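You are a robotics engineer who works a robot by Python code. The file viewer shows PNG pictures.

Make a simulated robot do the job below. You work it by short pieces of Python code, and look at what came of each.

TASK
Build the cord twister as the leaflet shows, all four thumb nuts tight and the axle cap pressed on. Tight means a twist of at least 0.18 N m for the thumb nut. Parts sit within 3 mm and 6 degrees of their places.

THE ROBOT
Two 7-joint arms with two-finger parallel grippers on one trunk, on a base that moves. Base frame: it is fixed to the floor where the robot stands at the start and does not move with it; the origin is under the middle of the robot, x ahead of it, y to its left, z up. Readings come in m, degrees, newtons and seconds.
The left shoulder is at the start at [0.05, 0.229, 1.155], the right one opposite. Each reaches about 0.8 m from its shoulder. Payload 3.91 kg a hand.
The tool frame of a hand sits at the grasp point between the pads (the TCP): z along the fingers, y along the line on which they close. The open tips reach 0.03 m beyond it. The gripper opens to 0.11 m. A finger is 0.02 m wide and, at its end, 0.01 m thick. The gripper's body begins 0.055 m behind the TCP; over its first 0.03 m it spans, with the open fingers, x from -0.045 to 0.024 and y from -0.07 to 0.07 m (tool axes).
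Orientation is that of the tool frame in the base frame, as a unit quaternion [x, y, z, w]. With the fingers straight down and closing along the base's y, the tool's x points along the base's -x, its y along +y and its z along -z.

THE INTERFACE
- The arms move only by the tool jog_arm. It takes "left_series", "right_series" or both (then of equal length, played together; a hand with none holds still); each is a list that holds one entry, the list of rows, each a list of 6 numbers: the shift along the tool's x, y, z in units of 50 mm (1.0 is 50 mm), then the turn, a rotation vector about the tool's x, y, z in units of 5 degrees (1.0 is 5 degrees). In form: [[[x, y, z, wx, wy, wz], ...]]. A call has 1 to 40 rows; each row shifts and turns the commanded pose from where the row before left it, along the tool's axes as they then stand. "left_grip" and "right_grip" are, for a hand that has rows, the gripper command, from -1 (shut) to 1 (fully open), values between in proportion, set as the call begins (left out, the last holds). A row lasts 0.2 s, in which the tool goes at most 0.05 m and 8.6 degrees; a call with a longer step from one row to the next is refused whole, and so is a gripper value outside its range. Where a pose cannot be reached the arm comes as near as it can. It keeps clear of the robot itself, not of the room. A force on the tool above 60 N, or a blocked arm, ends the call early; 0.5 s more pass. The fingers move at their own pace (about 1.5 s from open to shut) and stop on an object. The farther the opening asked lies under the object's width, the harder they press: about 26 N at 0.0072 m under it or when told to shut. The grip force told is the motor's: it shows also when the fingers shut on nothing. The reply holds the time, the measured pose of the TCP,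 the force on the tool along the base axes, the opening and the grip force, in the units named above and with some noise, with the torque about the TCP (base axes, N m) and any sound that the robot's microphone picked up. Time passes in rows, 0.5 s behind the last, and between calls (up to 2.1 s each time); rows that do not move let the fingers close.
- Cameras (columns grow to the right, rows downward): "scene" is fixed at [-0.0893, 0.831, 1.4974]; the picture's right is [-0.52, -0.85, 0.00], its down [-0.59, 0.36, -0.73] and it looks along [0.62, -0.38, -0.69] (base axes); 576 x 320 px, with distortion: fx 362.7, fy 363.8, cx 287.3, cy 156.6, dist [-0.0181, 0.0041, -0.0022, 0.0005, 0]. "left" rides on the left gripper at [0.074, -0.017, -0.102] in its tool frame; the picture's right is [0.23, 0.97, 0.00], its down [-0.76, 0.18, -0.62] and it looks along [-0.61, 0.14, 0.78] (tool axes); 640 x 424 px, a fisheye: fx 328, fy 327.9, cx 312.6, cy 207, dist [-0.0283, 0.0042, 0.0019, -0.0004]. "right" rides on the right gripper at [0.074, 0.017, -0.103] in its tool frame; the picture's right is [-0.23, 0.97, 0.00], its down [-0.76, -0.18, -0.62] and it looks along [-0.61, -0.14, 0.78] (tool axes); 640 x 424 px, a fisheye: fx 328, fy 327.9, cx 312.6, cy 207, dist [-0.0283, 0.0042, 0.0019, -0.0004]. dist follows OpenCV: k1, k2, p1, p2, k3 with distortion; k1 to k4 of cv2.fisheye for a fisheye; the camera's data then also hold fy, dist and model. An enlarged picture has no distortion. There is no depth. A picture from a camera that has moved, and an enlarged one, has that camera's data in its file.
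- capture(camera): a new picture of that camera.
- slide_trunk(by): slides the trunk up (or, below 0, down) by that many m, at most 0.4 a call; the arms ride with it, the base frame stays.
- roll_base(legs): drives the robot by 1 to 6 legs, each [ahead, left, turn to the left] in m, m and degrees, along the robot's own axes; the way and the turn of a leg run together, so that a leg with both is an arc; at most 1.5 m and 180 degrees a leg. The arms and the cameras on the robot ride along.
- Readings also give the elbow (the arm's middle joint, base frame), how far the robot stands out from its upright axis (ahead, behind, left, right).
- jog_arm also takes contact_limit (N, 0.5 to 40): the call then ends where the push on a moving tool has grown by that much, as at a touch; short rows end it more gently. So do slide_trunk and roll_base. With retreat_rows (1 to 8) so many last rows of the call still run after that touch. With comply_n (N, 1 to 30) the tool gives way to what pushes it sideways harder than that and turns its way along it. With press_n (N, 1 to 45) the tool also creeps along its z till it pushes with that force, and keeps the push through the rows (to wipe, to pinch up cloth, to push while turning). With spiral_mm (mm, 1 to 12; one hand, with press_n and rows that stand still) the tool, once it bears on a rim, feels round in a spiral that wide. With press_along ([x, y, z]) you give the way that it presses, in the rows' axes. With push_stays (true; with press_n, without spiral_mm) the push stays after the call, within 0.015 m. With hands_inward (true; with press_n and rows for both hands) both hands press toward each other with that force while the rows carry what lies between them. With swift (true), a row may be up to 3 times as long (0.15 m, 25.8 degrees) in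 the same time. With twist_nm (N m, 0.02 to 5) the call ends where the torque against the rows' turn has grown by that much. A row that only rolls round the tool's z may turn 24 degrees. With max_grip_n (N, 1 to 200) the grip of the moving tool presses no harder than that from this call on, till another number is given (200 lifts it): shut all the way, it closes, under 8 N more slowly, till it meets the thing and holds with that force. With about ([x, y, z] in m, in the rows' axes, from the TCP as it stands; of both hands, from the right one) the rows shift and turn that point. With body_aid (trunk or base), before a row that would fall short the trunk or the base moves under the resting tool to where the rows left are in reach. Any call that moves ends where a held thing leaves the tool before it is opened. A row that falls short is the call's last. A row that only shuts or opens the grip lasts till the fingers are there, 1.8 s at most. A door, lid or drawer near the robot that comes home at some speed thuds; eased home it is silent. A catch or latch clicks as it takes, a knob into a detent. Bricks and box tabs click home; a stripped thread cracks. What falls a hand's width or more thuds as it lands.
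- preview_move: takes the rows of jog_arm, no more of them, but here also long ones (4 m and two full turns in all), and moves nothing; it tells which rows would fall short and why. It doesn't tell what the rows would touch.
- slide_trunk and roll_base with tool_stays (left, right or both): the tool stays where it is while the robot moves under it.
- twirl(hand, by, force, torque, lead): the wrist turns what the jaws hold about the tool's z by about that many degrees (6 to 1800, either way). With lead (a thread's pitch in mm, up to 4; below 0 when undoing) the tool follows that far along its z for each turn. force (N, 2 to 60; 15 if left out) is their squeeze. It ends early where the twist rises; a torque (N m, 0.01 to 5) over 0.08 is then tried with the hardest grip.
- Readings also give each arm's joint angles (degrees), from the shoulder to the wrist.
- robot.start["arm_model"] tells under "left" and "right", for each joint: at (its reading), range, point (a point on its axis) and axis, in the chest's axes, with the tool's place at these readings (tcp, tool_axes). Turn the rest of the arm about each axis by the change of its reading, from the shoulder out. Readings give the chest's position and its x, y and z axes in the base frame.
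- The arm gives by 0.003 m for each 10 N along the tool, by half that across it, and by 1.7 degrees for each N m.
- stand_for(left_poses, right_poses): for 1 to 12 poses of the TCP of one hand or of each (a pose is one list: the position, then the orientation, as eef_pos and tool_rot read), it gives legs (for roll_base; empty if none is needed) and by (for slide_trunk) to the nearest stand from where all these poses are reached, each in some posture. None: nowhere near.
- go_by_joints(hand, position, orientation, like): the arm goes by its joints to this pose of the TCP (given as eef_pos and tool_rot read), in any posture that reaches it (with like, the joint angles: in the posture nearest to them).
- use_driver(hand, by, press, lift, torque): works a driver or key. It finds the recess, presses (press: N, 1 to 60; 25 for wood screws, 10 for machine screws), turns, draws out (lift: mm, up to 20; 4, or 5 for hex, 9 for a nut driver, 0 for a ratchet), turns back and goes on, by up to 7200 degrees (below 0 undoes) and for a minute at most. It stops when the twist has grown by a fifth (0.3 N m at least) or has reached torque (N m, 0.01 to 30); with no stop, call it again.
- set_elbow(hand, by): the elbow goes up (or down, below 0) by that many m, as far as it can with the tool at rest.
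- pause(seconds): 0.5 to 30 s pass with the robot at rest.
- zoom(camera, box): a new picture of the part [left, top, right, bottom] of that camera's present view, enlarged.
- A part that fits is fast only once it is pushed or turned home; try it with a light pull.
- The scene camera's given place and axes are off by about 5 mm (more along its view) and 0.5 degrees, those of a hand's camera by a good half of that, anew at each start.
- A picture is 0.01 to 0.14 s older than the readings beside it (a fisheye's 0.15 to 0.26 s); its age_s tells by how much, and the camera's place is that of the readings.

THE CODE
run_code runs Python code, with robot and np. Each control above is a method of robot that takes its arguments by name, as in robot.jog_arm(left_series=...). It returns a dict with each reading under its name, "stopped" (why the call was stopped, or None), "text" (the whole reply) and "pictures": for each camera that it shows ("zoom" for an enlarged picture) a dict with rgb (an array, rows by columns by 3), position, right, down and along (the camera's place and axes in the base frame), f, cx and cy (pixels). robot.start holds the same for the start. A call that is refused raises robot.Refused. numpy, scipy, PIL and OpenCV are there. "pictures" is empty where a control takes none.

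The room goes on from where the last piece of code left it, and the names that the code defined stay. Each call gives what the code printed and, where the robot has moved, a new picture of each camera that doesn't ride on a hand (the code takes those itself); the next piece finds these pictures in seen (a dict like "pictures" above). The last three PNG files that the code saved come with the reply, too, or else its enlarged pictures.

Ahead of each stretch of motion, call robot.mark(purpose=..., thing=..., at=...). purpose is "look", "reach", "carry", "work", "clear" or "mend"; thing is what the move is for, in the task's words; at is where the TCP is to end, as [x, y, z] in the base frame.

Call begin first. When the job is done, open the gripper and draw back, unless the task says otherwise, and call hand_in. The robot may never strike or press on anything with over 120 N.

Request:
begin()

```text
The code runs in /workdir/runs/start0.
clock: 0.0
left_eef_pos: [0.3659, 0.4036, 1.0632]
left_tool_rot: [-0.001, 1.0, 0.0, 0.0]
left_contact_force: [0.2, 0.5, -0.6]
left_moment: [0.02, 0.01, 0.02]
left_gripper_width: 0.11
left_gripper_force: 0.1
left_joint angles: [-11.0, 108.9, 17.4, 112.2, 109.4, -88.2, 26.6]
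left_elbow: [0.0908, 0.5215, 1.2576]
right_eef_pos: [0.4141, 0.0466, 1.1165]
right_tool_rot: [0.0, 1.0, 0.0, 0.002]
right_contact_force: [-0.6, -0.3, -0.2]
right_moment: [0.02, 0.0, 0.01]
right_gripper_width: 0.1098
right_gripper_force: 0.1
right_joint angles: [103.6, 5.2, -78.8, 83.8, -77.6, 103.5, -98.6]
right_elbow: [0.3519, -0.2393, 1.2305]
trunk travel left (down, up): [-0.375, 0.128]
robot x, y, heading: [-0.0002, 0.0041, 0.2]
stands out: [0.459, 0.295, 0.59, 0.297]
chest position: [0.0003, 0.0006, 1.1558]
chest axes: [[1.0, 0.0, 0.0], [0.0, 1.0, 0.0], [0.0, 0.0, 1.0]]
at 0 s; pictures: scene
```

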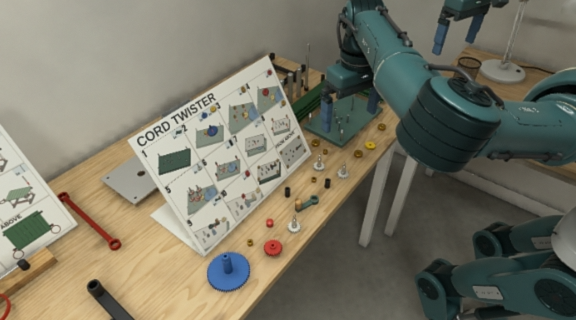

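```python
from PIL import Image
import os, json
print(robot.start.keys())
print(robot.start['arm_model'])
def save(p,name):
    Image.fromarray(p['rgb']).save(name)
r=robot.zoom(camera='scene',box=[120,50,320,260]); p=r['pictures']['zoom']; print(p.keys(), p['rgb'].shape); save(p,'a.png')
r=robot.capture(camera='left'); save(r['pictures']['left'],'l.png'); print({k:v for k,v in r['pictures']['left'].items() if k!='rgb'})
r=robot.capture(camera='right'); save(r['pictures']['right'],'r.png'); print({k:v for k,v in r['pictures']['right'].items() if k!='rgb'})
print(r['text'])
```

```text
dict_keys(['stopped', 'text', 'clock', 'left_eef_pos', 'left_tool_rot', 'left_contact_force', 'left_moment', 'left_gripper_width', 'left_gripper_force', 'left_joint angles', 'left_elbow', 'right_eef_pos', 'right_tool_rot', 'right_contact_force', 'right_moment', 'right_gripper_width', 'right_gripper_force', 'right_joint angles', 'right_elbow', 'trunk travel left (down, up)', 'robot x, y, heading', 'stands out', 'chest position', 'chest axes', 'pictures', 'arm_model'])
{'left': {'at': [-10.96, 108.95, 17.39, 112.25, 109.36, -88.18, 26.64], 'range': [[-66.0, 170.0], [-23.0, 147.0], [-147.0, 147.0], [2.0, 144.0], [-164.0, 164.0], [-115.0, 115.0], [-172.0, 172.0]], 'point': [[0.05, 0.1646, 0.0], [0.05, 0.229, 0.0], [0.0557, 0.317, 0.0296], [0.089, 0.5203, 0.1007], [0.1834, 0.494, 0.1043], [0.3657, 0.4027, 0.0979], [0.3657, 0.4027, 0.0429]], 'axis': [[0.0, -1.0, 0.0], [0.9818, 0.0, -0.1901], [-0.0617, -0.9458, -0.3188], [0.1219, 0.3098, -0.9429], [-0.8935, 0.4479, 0.0317], [-0.4481, -0.894, 0.0], [-0.0001, 0.0, 1.0]], 'slides': [False, False, False, False, False, False, False], 'tcp': [0.3657, 0.4027, -0.0921], 'tool_axes': [[-1.0, -0.0004, -0.0001], [-0.0004, 1.0, 0.0], [0.0001, 0.0, -1.0]]}, 'right':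 {'at': [103.57, 5.21, -78.81, 83.78, -77.6, 103.48, -98.57], 'range': [[-66.0, 170.0], [-23.0, 147.0], [-147.0, 147.0], [2.0, 144.0], [-164.0, 164.0], [-115.0, 115.0], [-172.0, 172.0]], 'point': [[0.05, -0.1646, 0.0], [0.05, -0.229, 0.0], [0.14, -0.2374, 0.0217], [0.3509, -0.2376, 0.0766], [0.3841, -0.1492, 0.1033], [0.4138, 0.0469, 0.1509], [0.4138, 0.0469, 0.0959]], 'axis': [[0.0, -1.0, 0.0], [0.2346, 0.0, -0.9721], [0.9681, -0.0908, 0.2337], [-0.2473, -0.1933, 0.9495], [0.1457, 0.9613, 0.2337], [-0.9887, 0.15, -0.0009], [0.001, 0.0004, -1.0]], 'slides': [False, False, False, False, False, False, False], 'tcp': [0.414, 0.047, -0.0391], 'tool_axes': [[-1.0, 0.001, -0.001], [0.001, 1.0, 0.0004], [0.001, 0.0004, -1.0]]}}
dict_keys(['position', 'right', 'down', 'along', 'f', 'cx', 'cy', 'age_s', 'rgb']) (320, 576, 3)
{'position': array([0.293 , 0.3853, 1.1641]), 'right': array([-2.280e-01,  9.737e-01,  2.000e-04]), 'down': array([0.7611, 0.1782, 0.6237]), 'along': array([ 0.6072,  0.1423, -0.7817]), 'f': 328.0, 'cx': 312.6, 'cy': 207.0, 'fy': 327.9, 'dist': array([-0.0283,  0.0042,  0.0019, -0.0004]), 'model': 'fisheye', 'age_s': 0.185}
{'position': array([0.3403, 0.0642, 1.2184]), 'right': array([2.282e-01, 9.736e-01, 9.000e-04]), 'down': array([ 0.7602, -0.1788,  0.6246]), 'along': array([ 0.6082, -0.1418, -0.7809]), 'f': 328.0, 'cx': 312.6, 'cy': 207.0, 'fy': 327.9, 'dist': array([-0.0283,  0.0042,  0.0019, -0.0004]), 'model': 'fisheye', 'age_s': 0.167}
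taken
at 0 s; pictures: a.png, l.png, r.png
```

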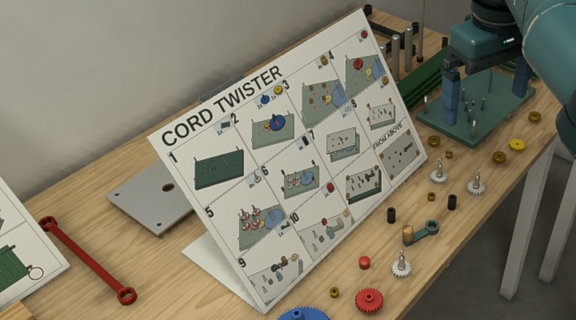

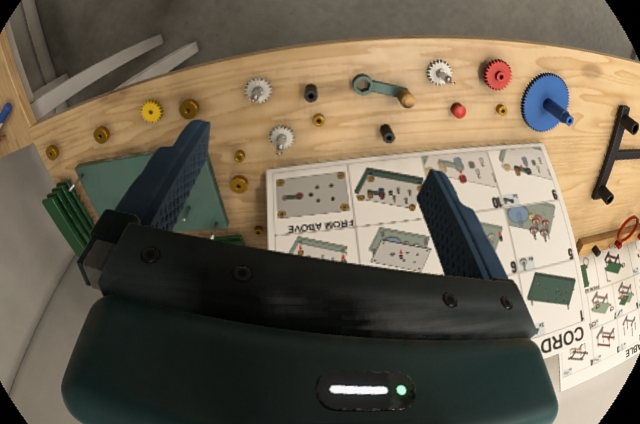

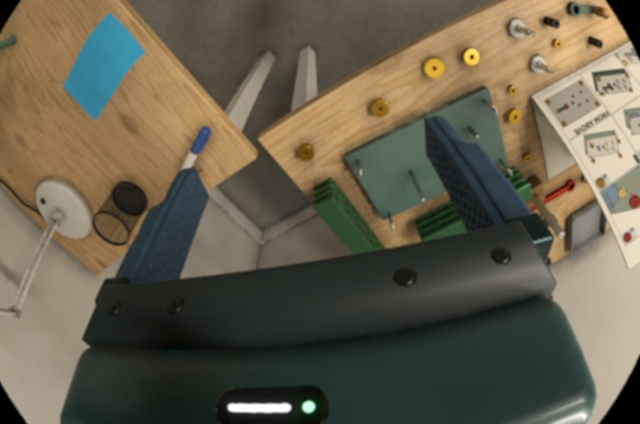

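```python
def zoom(cam,box):
    r=robot.zoom(camera=cam,box=list(box)); return r['pictures']['zoom']
def up(a,s=2):
    im=Image.fromarray(a); return im.resize((im.width*s,im.height*s),Image.LANCZOS)
import cv2
# build high-res mosaic of the leaflet by perspective rectification
sc=robot.start['pictures']['scene']
print({k:v for k,v in sc.items() if k!='rgb'})
ps=[]
for i,b in enumerate([[135,125,231,178],[185,90,281,143],[225,65,321,118]]):
    p=zoom('scene',b); ps.append(p); up(p['rgb']).save(f'z{i}.png'); print({k:v for k,v in p.items() if k!='rgb'})
```

```text
{'position': array([-0.0893,  0.831 ,  1.4974]), 'right': array([-0.5214, -0.8533,  0.    ]), 'down': array([-0.5875,  0.359 , -0.7252]), 'along': array([ 0.6189, -0.3781, -0.6885]), 'f': 362.7, 'cx': 287.3, 'cy': 156.6, 'fy': 363.8, 'dist': array([-0.0181,  0.0041, -0.0022,  0.0005,  0.    ]), 'model': 'radial', 'age_s': 0.12}
{'position': array([-0.0893,  0.831 ,  1.4974]), 'right': array([-0.5214, -0.8533,  0.    ]), 'down': array([-0.5875,  0.359 , -0.7252]), 'along': array([ 0.6189, -0.3781, -0.6885]), 'f': 2163.9, 'cx': 912.1, 'cy': 189.5, 'age_s': 0.12}
{'position': array([-0.0893,  0.831 ,  1.4974]), 'right': array([-0.5214, -0.8533,  0.    ]), 'down': array([-0.5875,  0.359 , -0.7252]), 'along': array([ 0.6189, -0.3781, -0.6885]), 'f': 2173.3, 'cx': 613.9, 'cy': 399.2, 'age_s': 0.12}
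{'position': array([-0.0893,  0.831 ,  1.4974]), 'right': array([-0.5214, -0.8533,  0.    ]), 'down': array([-0.5875,  0.359 , -0.7252]), 'along': array([ 0.6189, -0.3781, -0.6885]), 'f': 2175.2, 'cx': 373.9, 'cy': 548.9, 'age_s': 0.12}
at 0 s; pictures: z0.png, z1.png, z2.png
```

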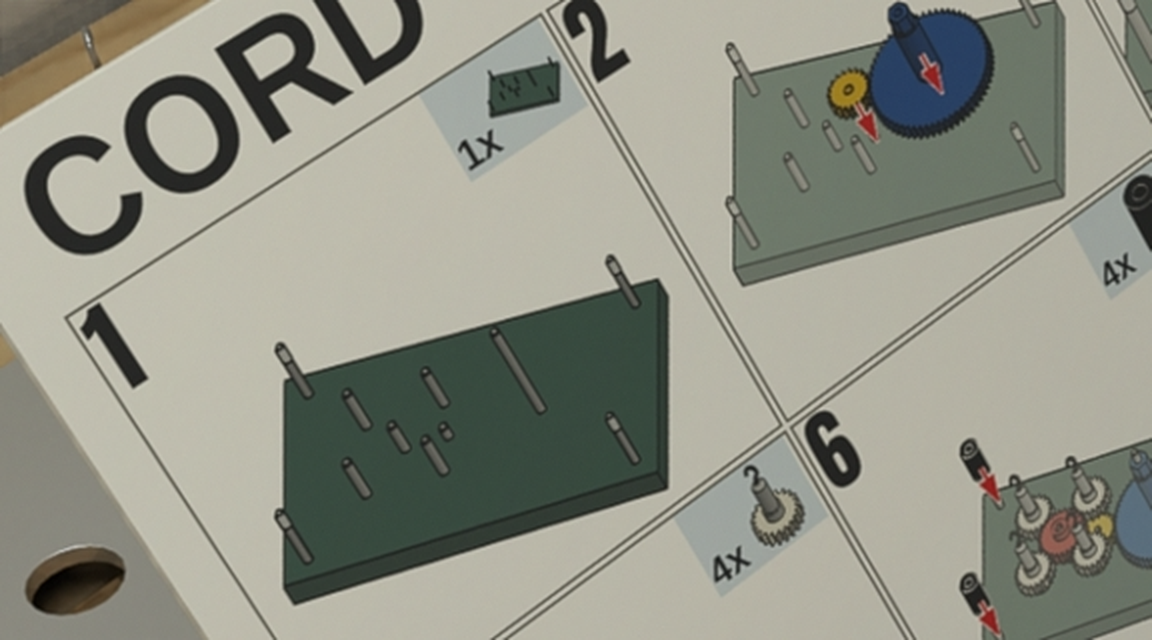

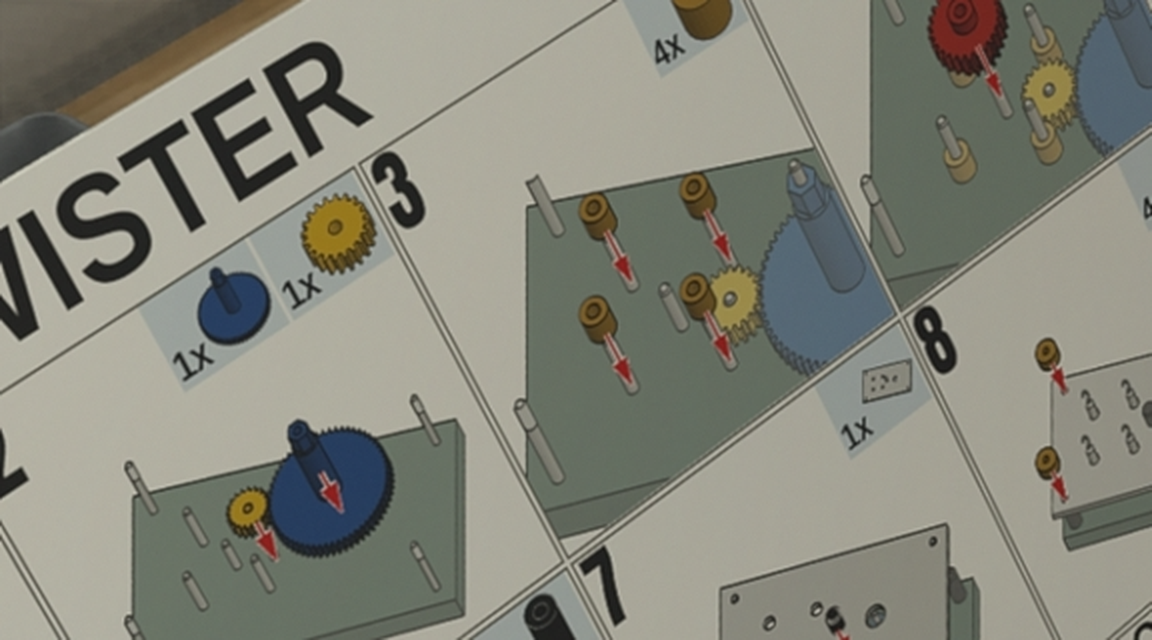

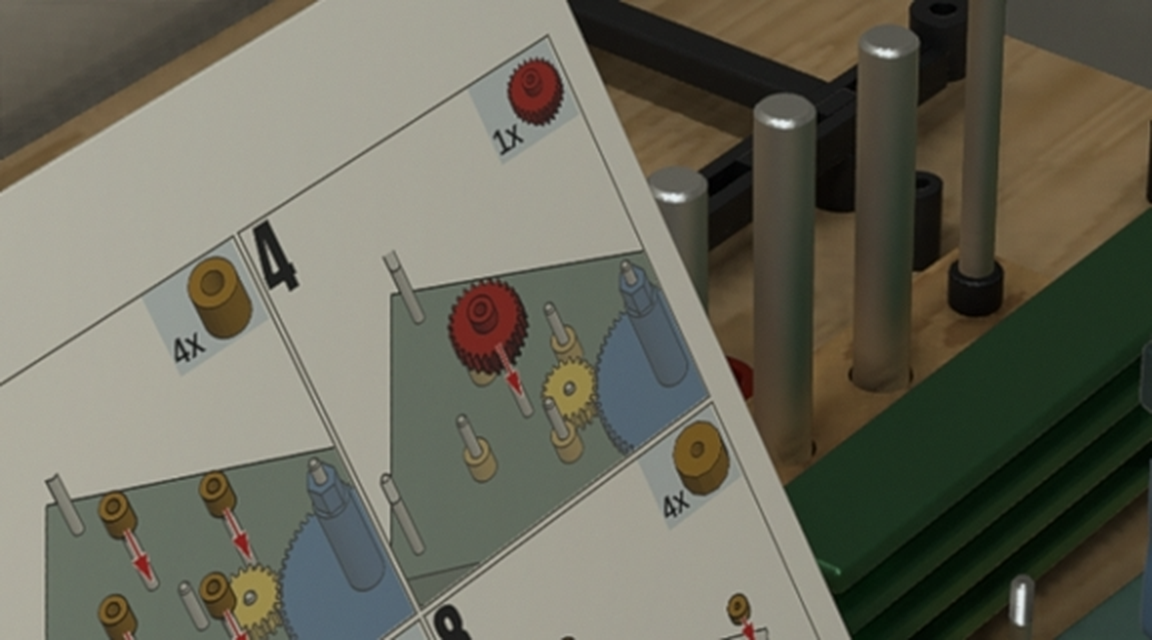

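```python
def mosaic(cam,x0,y0,x1,y1,S=6):
    # ideal pinhole mosaic at f=S*f0 using zoom tiles
    base=robot.capture(camera=cam)['pictures'][cam]
    H,W=base['rgb'].shape[:2]
    tw,th=W/S,H/S
    tiles=[]
    xs=np.arange(x0,x1,tw*0.85); ys=np.arange(y0,y1,th*0.85)
    for y in ys:
        for x in xs:
            xx=min(x,W-tw); yy=min(y,H-th)
            tiles.append(zoom(cam,[xx,yy,xx+tw,yy+th]))
    return base,tiles
def render(tiles,P):
    # P: HxWx3 world points -> sample from the tiles
    out=np.zeros(P.shape[:2]+(3,),np.float32); wt=np.zeros(P.shape[:2],np.float32)
    for t in tiles:
        d=P-t['position']; z=d@t['along']
        u=(d@t['right'])/z*t['f']+t['cx']; v=(d@t['down'])/z*t['f']+t['cy']
        h,w=t['rgb'].shape[:2]
        m=np.clip(np.minimum(np.minimum(u,w-1-u),np.minimum(v,h-1-v)),0,20).astype(np.float32)*(z>0)
        if m.max()<=0: continue
        im=cv2.remap(t['rgb'],u.astype(np.float32),v.astype(np.float32),cv2.INTER_CUBIC).astype(np.float32)
        out+=im*m[...,None]; wt+=m
    return np.clip(out/np.maximum(wt,1e-6)[...,None],0,255).astype(np.uint8)
base,T=mosaic('scene',120,45,330,262)
print(len(T))
# leaflet corners in scene picture
src=np.float32([[127,138],[267,55],[311,156],[205,255]])
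Wd,Hd=2000,1500
Hm=cv2.getPerspectiveTransform(np.float32([[0,0],[Wd,0],[Wd,Hd],[0,Hd]]),src)
gx,gy=np.meshgrid(np.arange(Wd),np.arange(Hd))
q=np.stack([gx,gy,np.ones_like(gx)],-1)@Hm.T; q=q[...,:2]/q[...,2:]
P=sc['position']+sc['along']+((q[...,0]-sc['cx'])/sc['f'])[...,None]*sc['right']+((q[...,1]-sc['cy'])/sc['fy'])[...,None]*sc['down']
leaf=render(T,P)
Image.fromarray(leaf).save('leaf.png')
```

```text
15
at 0 s; pictures: leaf.png
```

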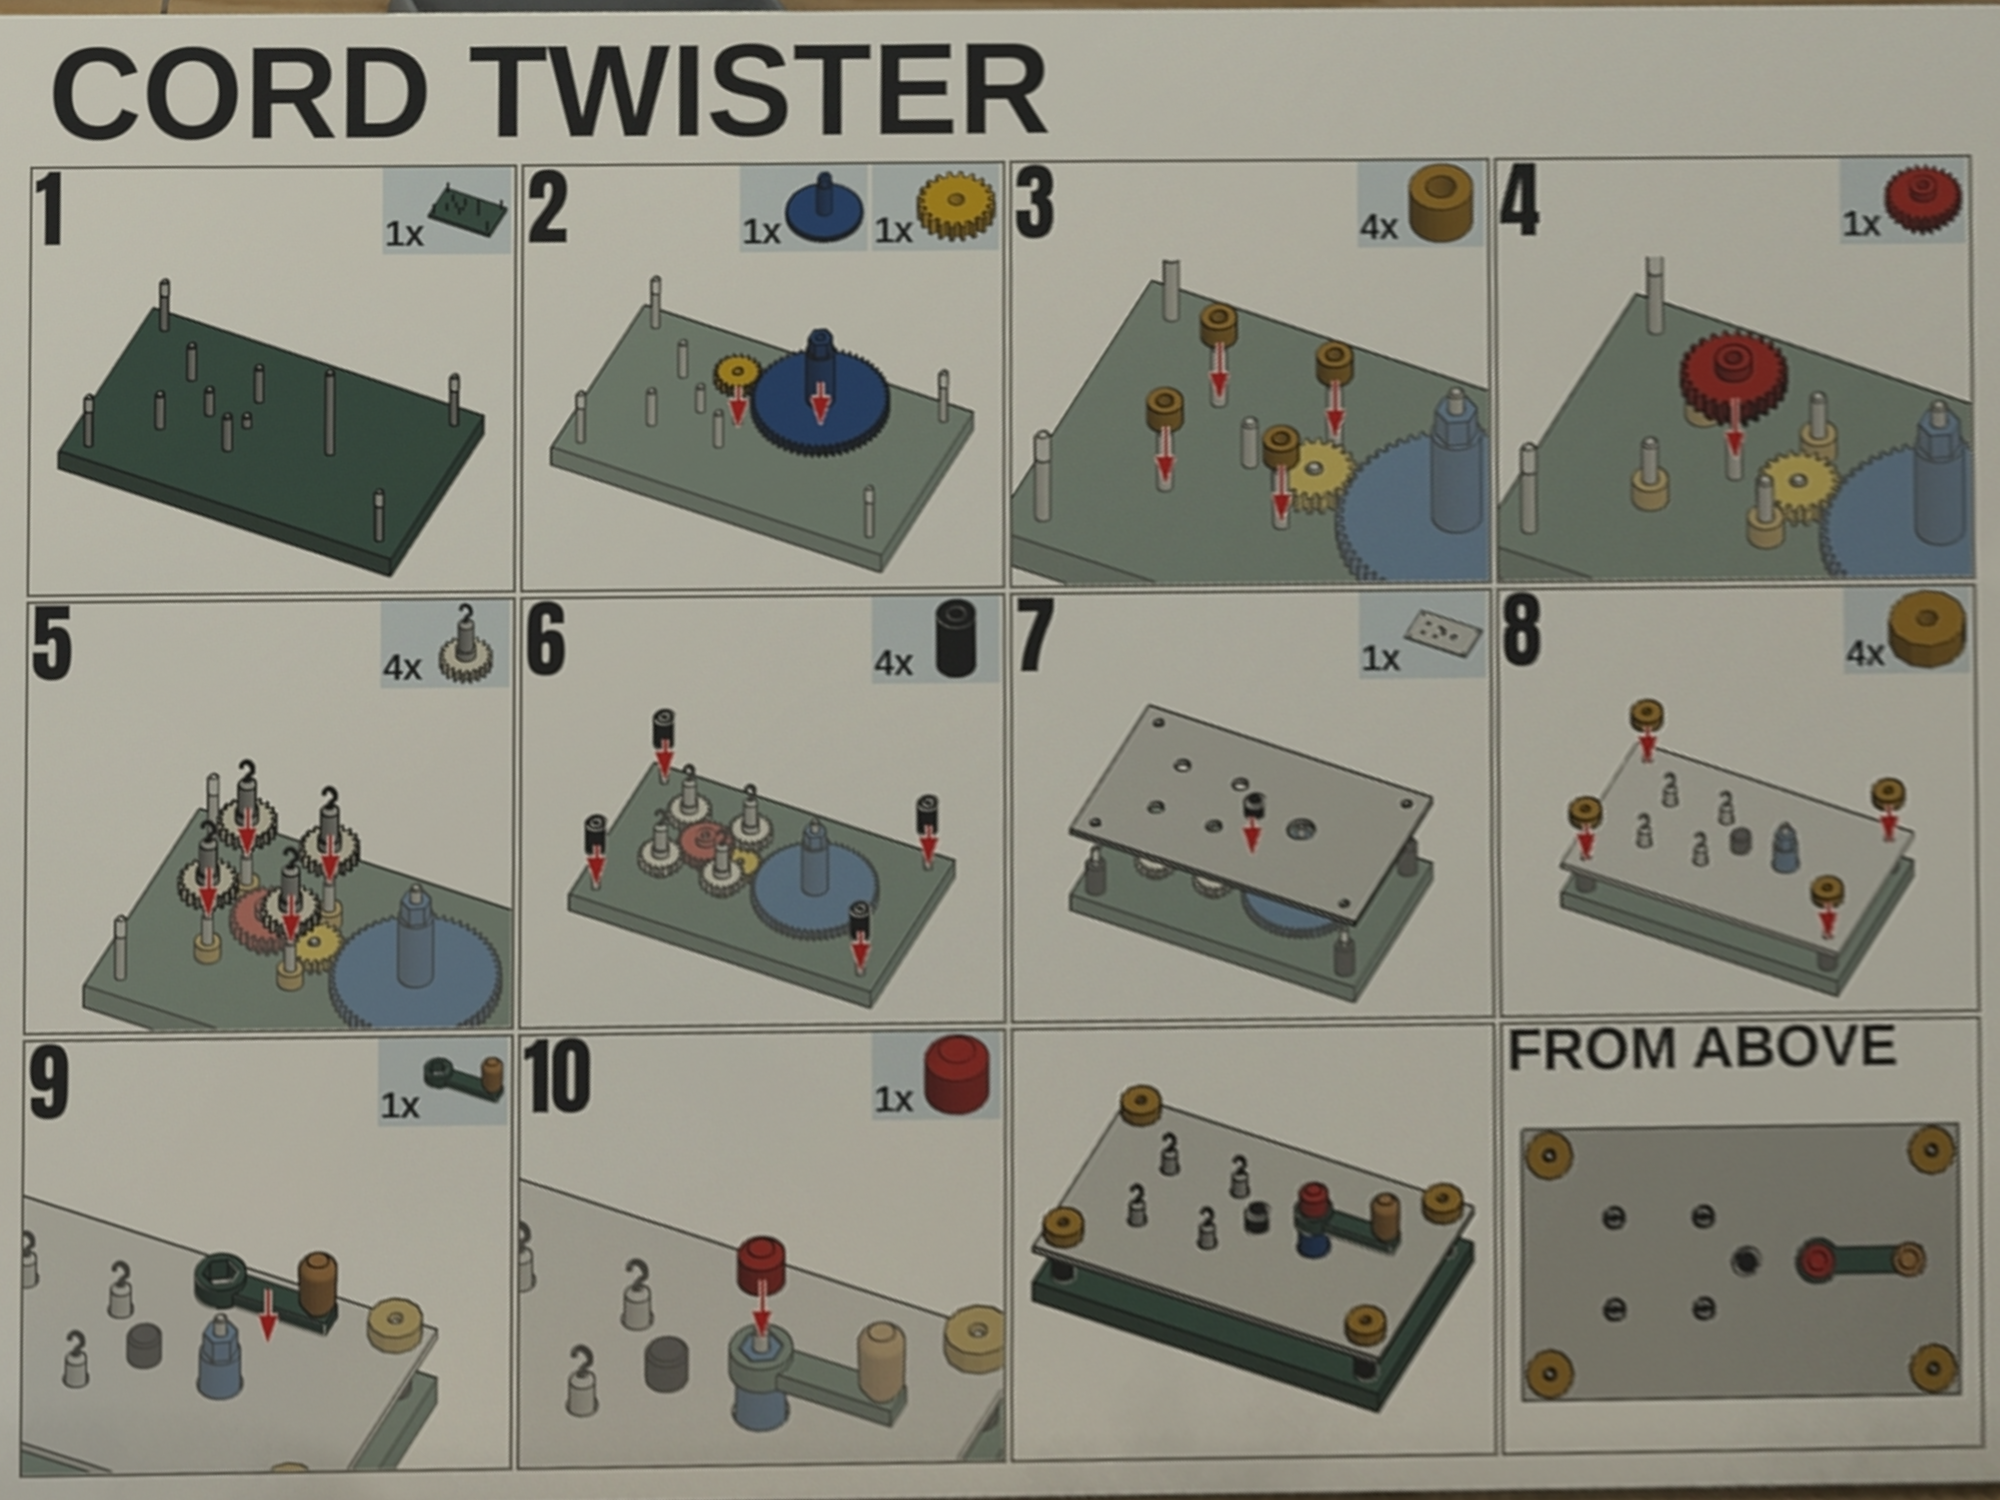

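```python
def pinview(tiles,c,x0,y0,x1,y1,S=6):
    gx,gy=np.meshgrid(np.arange(x0,x1,1/S),np.arange(y0,y1,1/S))
    P=c['position']+c['along']+((gx-c['cx'])/c['f'])[...,None]*c['right']+((gy-c['cy'])/c.get('fy',c['f']))[...,None]*c['down']
    return render(tiles,P)
base,T=mosaic('scene',0,20,440,320)
print(len(T))
Image.fromarray(pinview(T,sc,190,150,400,305,8)).save('a.png')
Image.fromarray(pinview(T,sc,260,30,420,180,9)).save('b.png')
Image.fromarray(pinview(T,sc,0,90,240,320,6)).save('c.png')
T0=T
```

```text
42
at 0 s; pictures: a.png, b.png, c.png
```

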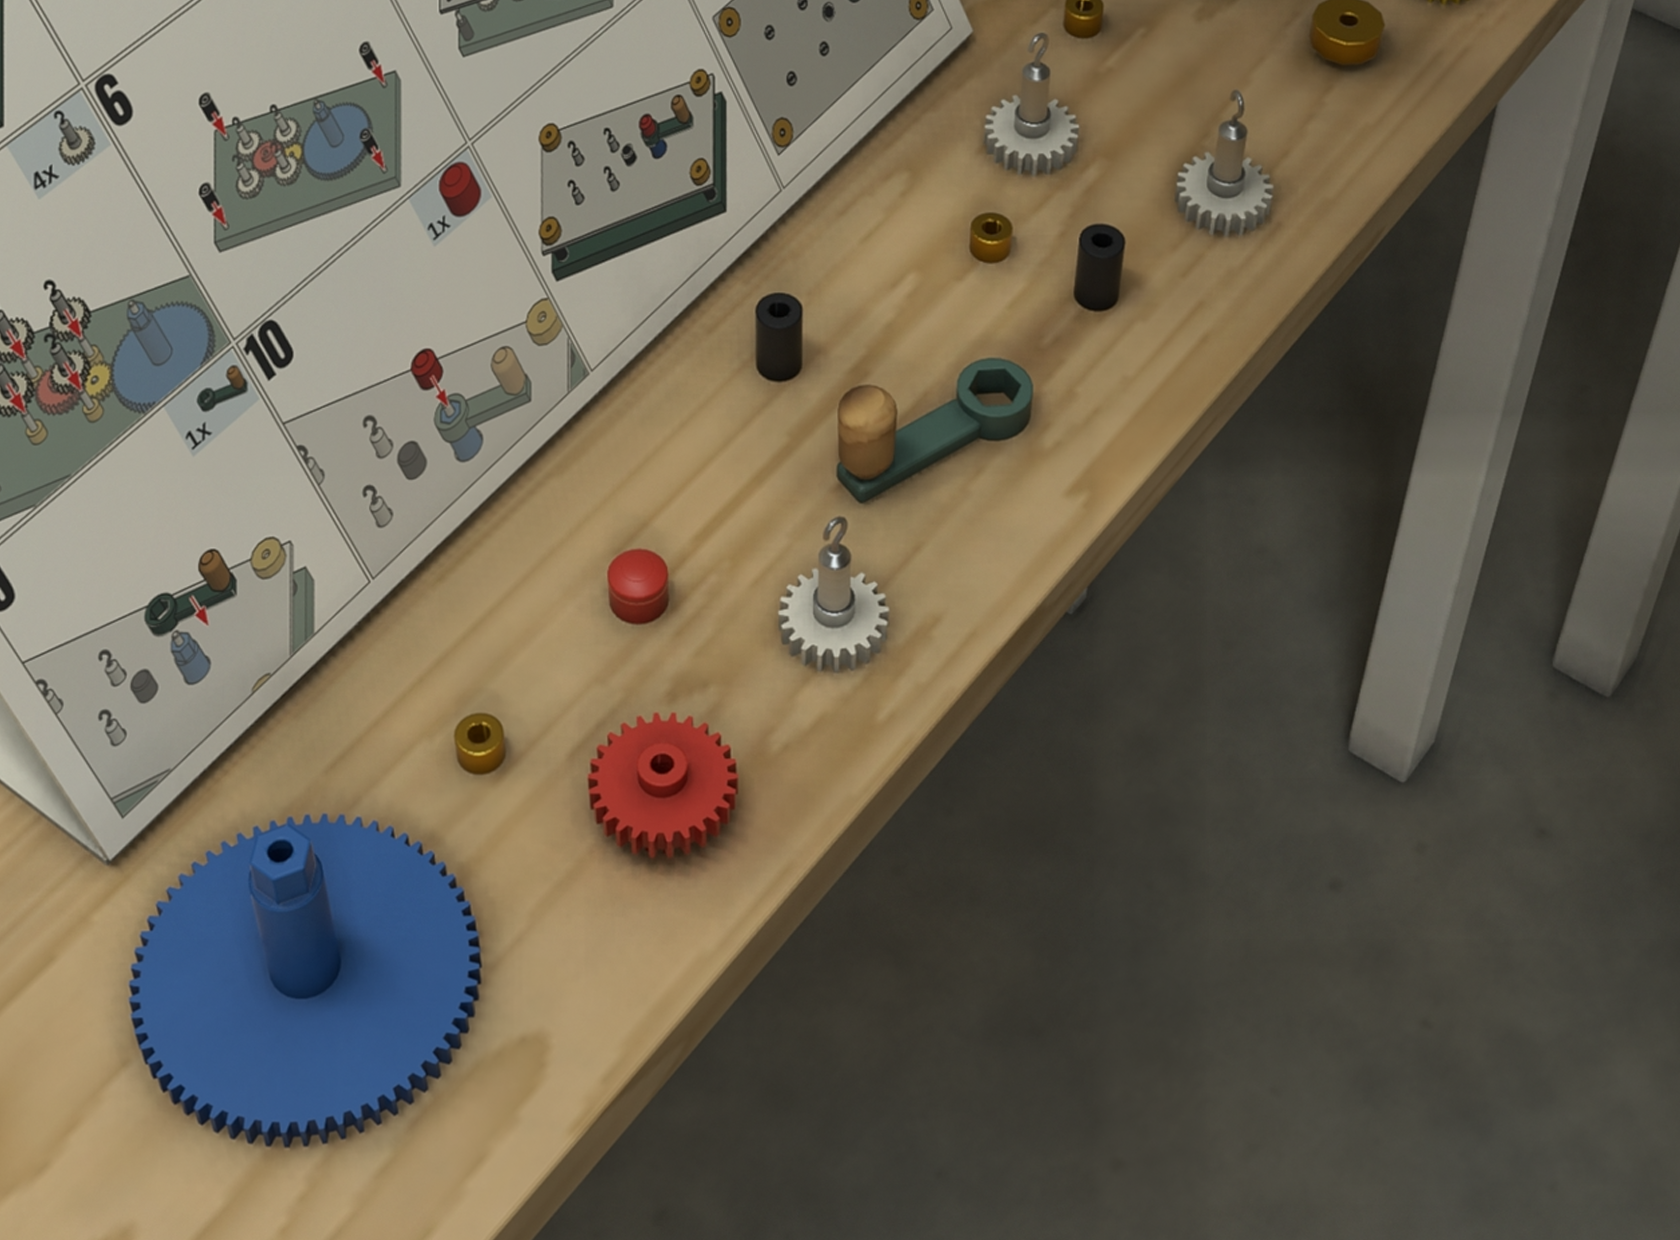

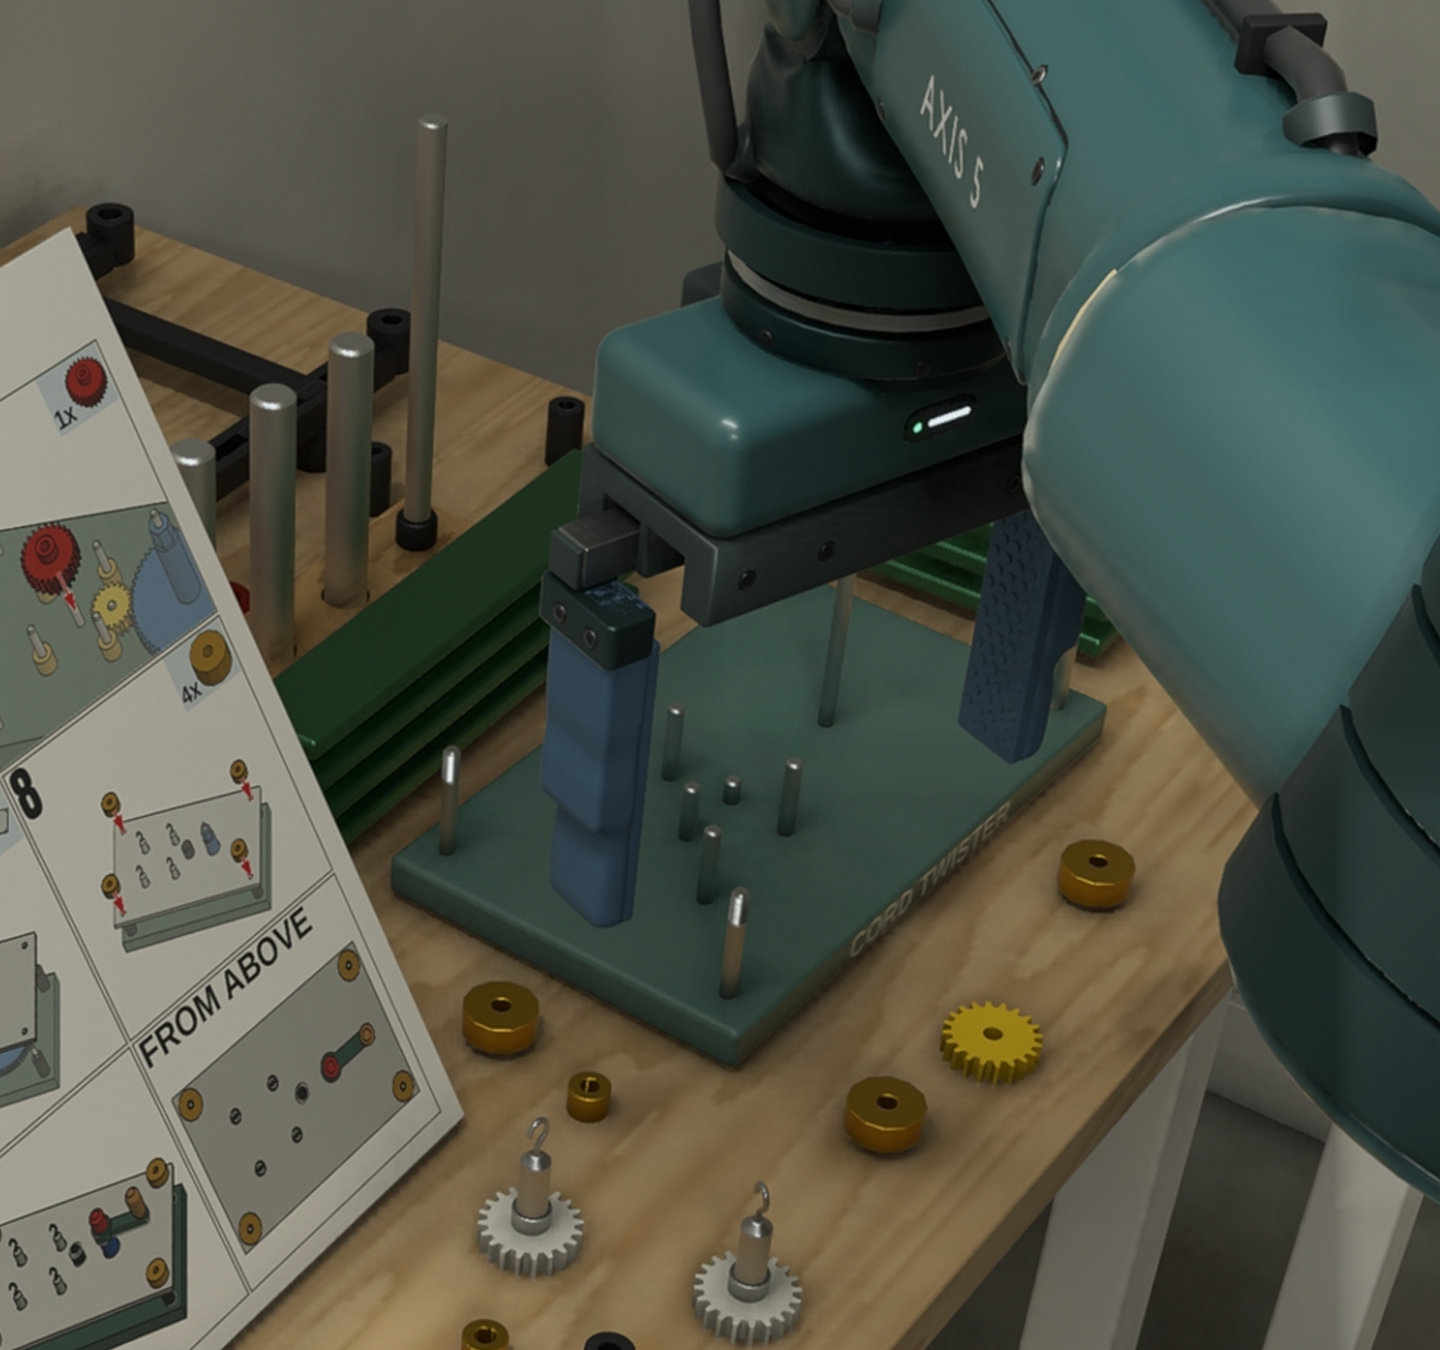

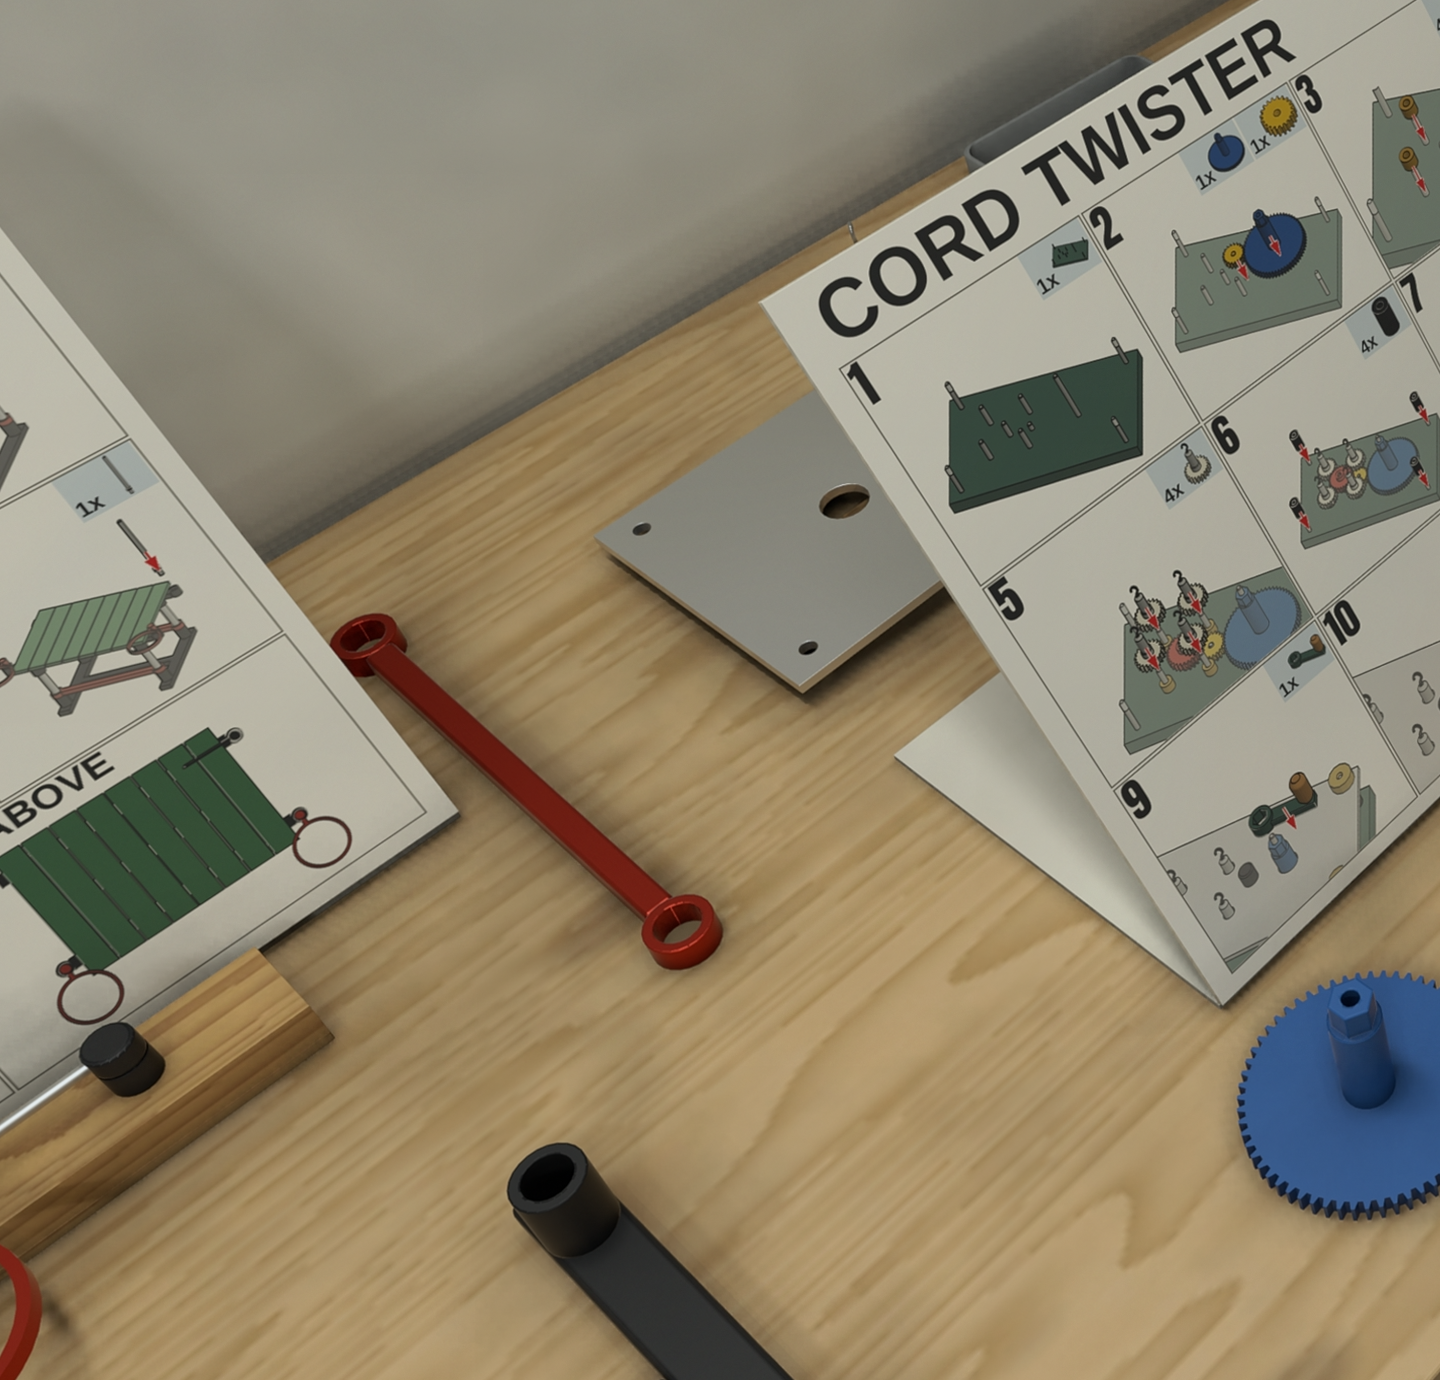

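```python
p=zoom('left',[200,60,400,190]); print(p['rgb'].shape,{k:v for k,v in p.items() if k!='rgb'})
p=zoom('left',[20,100,126,170]); print(p['rgb'].shape,{k:v for k,v in p.items() if k!='rgb'})
save(p,'a.png')
p=zoom('right',[420,40,640,260]); print(p['rgb'].shape,{k:v for k,v in p.items() if k!='rgb'})
save(p,'b.png')
```

```text
(640, 640, 3) {'position': array([0.293 , 0.3853, 1.1641]), 'right': array([-2.280e-01,  9.737e-01,  2.000e-04]), 'down': array([0.7611, 0.1782, 0.6237]), 'along': array([ 0.6072,  0.1423, -0.7817]), 'f': 933.8, 'cx': 363.2, 'cy': 581.4, 'age_s': 0.185}
(640, 640, 3) {'position': array([0.293 , 0.3853, 1.1641]), 'right': array([-2.280e-01,  9.737e-01,  2.000e-04]), 'down': array([0.7611, 0.1782, 0.6237]), 'along': array([ 0.6072,  0.1423, -0.7817]), 'f': 885.3, 'cx': 1215.4, 'cy': 599.3, 'age_s': 0.185}
(640, 640, 3) {'position': array([0.3403, 0.0642, 1.2184]), 'right': array([2.282e-01, 9.736e-01, 9.000e-04]), 'down': array([ 0.7602, -0.1788,  0.6246]), 'along': array([ 0.6082, -0.1418, -0.7809]), 'f': 265.1, 'cx': 71.4, 'cy': 568.3, 'age_s': 0.167}
at 0 s; pictures: a.png, b.png
```

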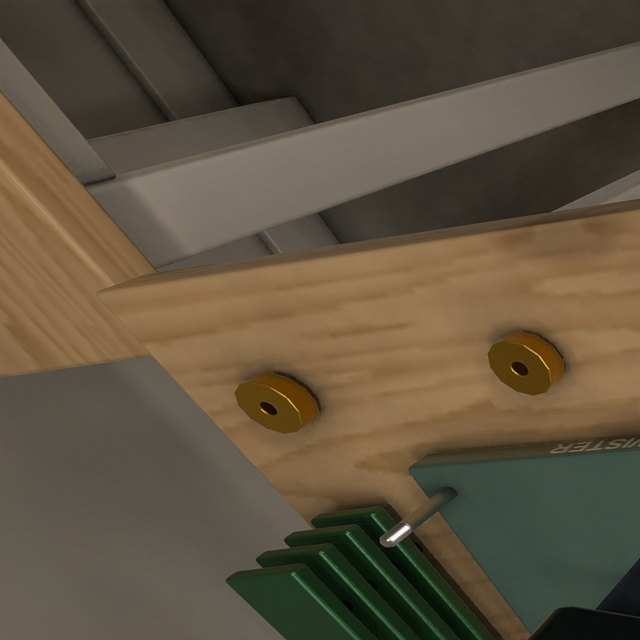

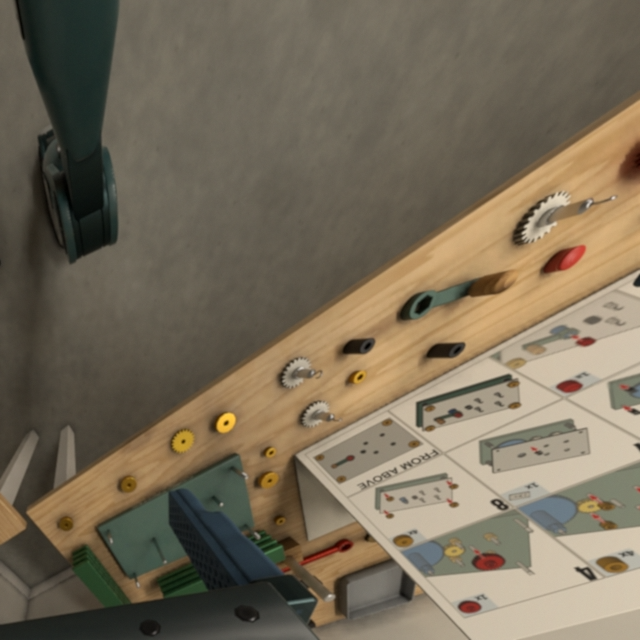

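```python
from scipy.spatial.transform import Rotation as Rot
from scipy.optimize import least_squares
def Rc(c): return np.stack([c['right'],c['down'],c['along']])
def proj(c,P):
    P=np.asarray(P,float); d=(P-c['position'])@Rc(c).T
    x,y,z=d[...,0],d[...,1],d[...,2]
    fy=c.get('fy',c['f'])
    if c.get('model')=='fisheye':
        r=np.hypot(x,y); th=np.arctan2(r,z); k=c['dist']
        td=th*(1+k[0]*th**2+k[1]*th**4+k[2]*th**6+k[3]*th**8); s=td/np.maximum(r,1e-12)
        return np.stack([c['f']*x*s+c['cx'],fy*y*s+c['cy']],-1)
    x=x/z;y=y/z
    if 'dist' in c:
        k1,k2,p1,p2,k3=c['dist']; r2=x*x+y*y; a=1+k1*r2+k2*r2**2+k3*r2**3
        x,y=x*a+2*p1*x*y+p2*(r2+2*x*x),y*a+p1*(r2+2*y*y)+2*p2*x*y
    return np.stack([c['f']*x+c['cx'],fy*y+c['cy']],-1)
def ray(c,uv):
    u,v=uv; fy=c.get('fy',c['f']); x=(u-c['cx'])/c['f']; y=(v-c['cy'])/fy
    if c.get('model')=='fisheye':
        td=np.hypot(x,y); th=td; k=c['dist']
        for i in range(20): th=td/(1+k[0]*th**2+k[1]*th**4+k[2]*th**6+k[3]*th**8)
        d=np.array([x/max(td,1e-12)*np.sin(th),y/max(td,1e-12)*np.sin(th),np.cos(th)])
    else:
        if 'dist' in c:
            x,y=cv2.undistortPoints(np.array([[[x,y]]]),np.eye(3),c['dist'])[0,0]
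        d=np.array([x,y,1.])
    d=d@Rc(c); return d/np.linalg.norm(d)
def hit(c,uv,z):
    d=ray(c,uv); return c['position']+d*(z-c['position'][2])/d[2]
def tri(obs):
    A=np.zeros((3,3));b=np.zeros(3)
    for c,uv in obs:
        d=ray(c,uv); M=np.eye(3)-np.outer(d,d); A+=M; b+=M@c['position']
    X=np.linalg.solve(A,b)
    return X,[np.linalg.norm(np.cross(X-c['position'],ray(c,uv))) for c,uv in obs]
L0=robot.capture(camera='left')['pictures']['left']; R0=robot.capture(camera='right')['pictures']['right']
scp={k:v for k,v in sc.items() if k not in('dist','model')}
np.set_printoptions(precision=4,suppress=True)
def s1(u,v): return (190+u/8,150+v/8)
def s2(u,v): return (260+u/9,30+v/9)
print(tri([(scp,s2(992,1033)),(L0,(151,111)),(R0,(433,68))]))
print(tri([(scp,s2(887,1102)),(L0,(189,108)),(R0,(470,57))]))
print(tri([(scp,s1(662,764)),(L0,(499,73))]))
print(tri([(scp,s1(108,860)),(L0,(542,143))]))
print(tri([(scp,s2(463,1120)),(L0,(266,169)),(R0,(531,96))]))
```

```text
(array([0.4749, 0.2041, 0.7822]), [np.float64(0.006304777938351962), np.float64(0.004440610481289288), np.float64(0.001963691449995078)])
(array([0.4614, 0.261 , 0.7886]), [np.float64(0.006161750677072756), np.float64(0.004279524658983373), np.float64(0.0024800143250294556)])
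(array([0.3128, 0.626 , 0.8012]), [np.float64(0.002903345109767897), np.float64(0.0029033451097680036)])
(array([0.3787, 0.7671, 0.7843]), [np.float64(0.005265323192965138), np.float64(0.005265323192964978)])
(array([0.5329, 0.3754, 0.7844]), [np.float64(0.00789038527211271), np.float64(0.004270016122862646), np.float64(0.003665819669965079)])
at 0 s; pictures: none, as the robot has not moved
```

```python
def fmosaic(cam,x0,y0,x1,y1,w=80):
    base=robot.capture(camera=cam)['pictures'][cam]; tiles=[]
    for y in np.arange(y0,y1,w*0.8):
        for x in np.arange(x0,x1,w*0.8):
            xx=min(x,640-w); yy=min(y,424-w)
            try: tiles.append(zoom(cam,[xx,yy,xx+w,yy+w]))
            except Exception as e: print(xx,yy,e)
    return base,tiles
def topview(tiles,xr,yr,z,res=0.0005,grid=0.05):
    # up = +x, left = +y
    X,Y=np.meshgrid(np.arange(xr[1],xr[0],-res),np.arange(yr[1],yr[0],-res),indexing='ij')
    im=render(tiles,np.stack([X,Y,np.full_like(X,z)],-1)).copy()
    if grid:
        for x in np.arange(np.ceil(xr[0]/grid)*grid,xr[1],grid):
            r=int(round((xr[1]-x)/res)); cv2.line(im,(0,r),(12,r),(255,255,0),1); cv2.putText(im,f'{x:.2f}',(14,r+4),0,0.45,(255,255,0),1)
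            for y in np.arange(np.ceil(yr[0]/grid)*grid,yr[1],grid):
                c=int(round((yr[1]-y)/res)); cv2.drawMarker(im,(c,r),(0,255,255),cv2.MARKER_CROSS,6,1)
        for y in np.arange(np.ceil(yr[0]/grid)*grid,yr[1],grid):
            c=int(round((yr[1]-y)/res)); cv2.putText(im,f'{y:.2f}',(c-15,14),0,0.45,(255,255,0),1)
    return im
_,TL=fmosaic('left',0,20,640,330); _,TR=fmosaic('right',230,0,640,280)
Image.fromarray(topview(T0,(0.15,1.05),(-0.1,1.1),0.775,0.0007)).save('a.png')
Image.fromarray(topview(TL,(0.15,1.05),(-0.1,1.1),0.775,0.0007)).save('b.png')
Image.fromarray(topview(TR,(0.15,1.05),(-0.1,1.1),0.775,0.0007)).save('c.png')
```

```text
at 0 s; pictures: a.png, b.png, c.png
```

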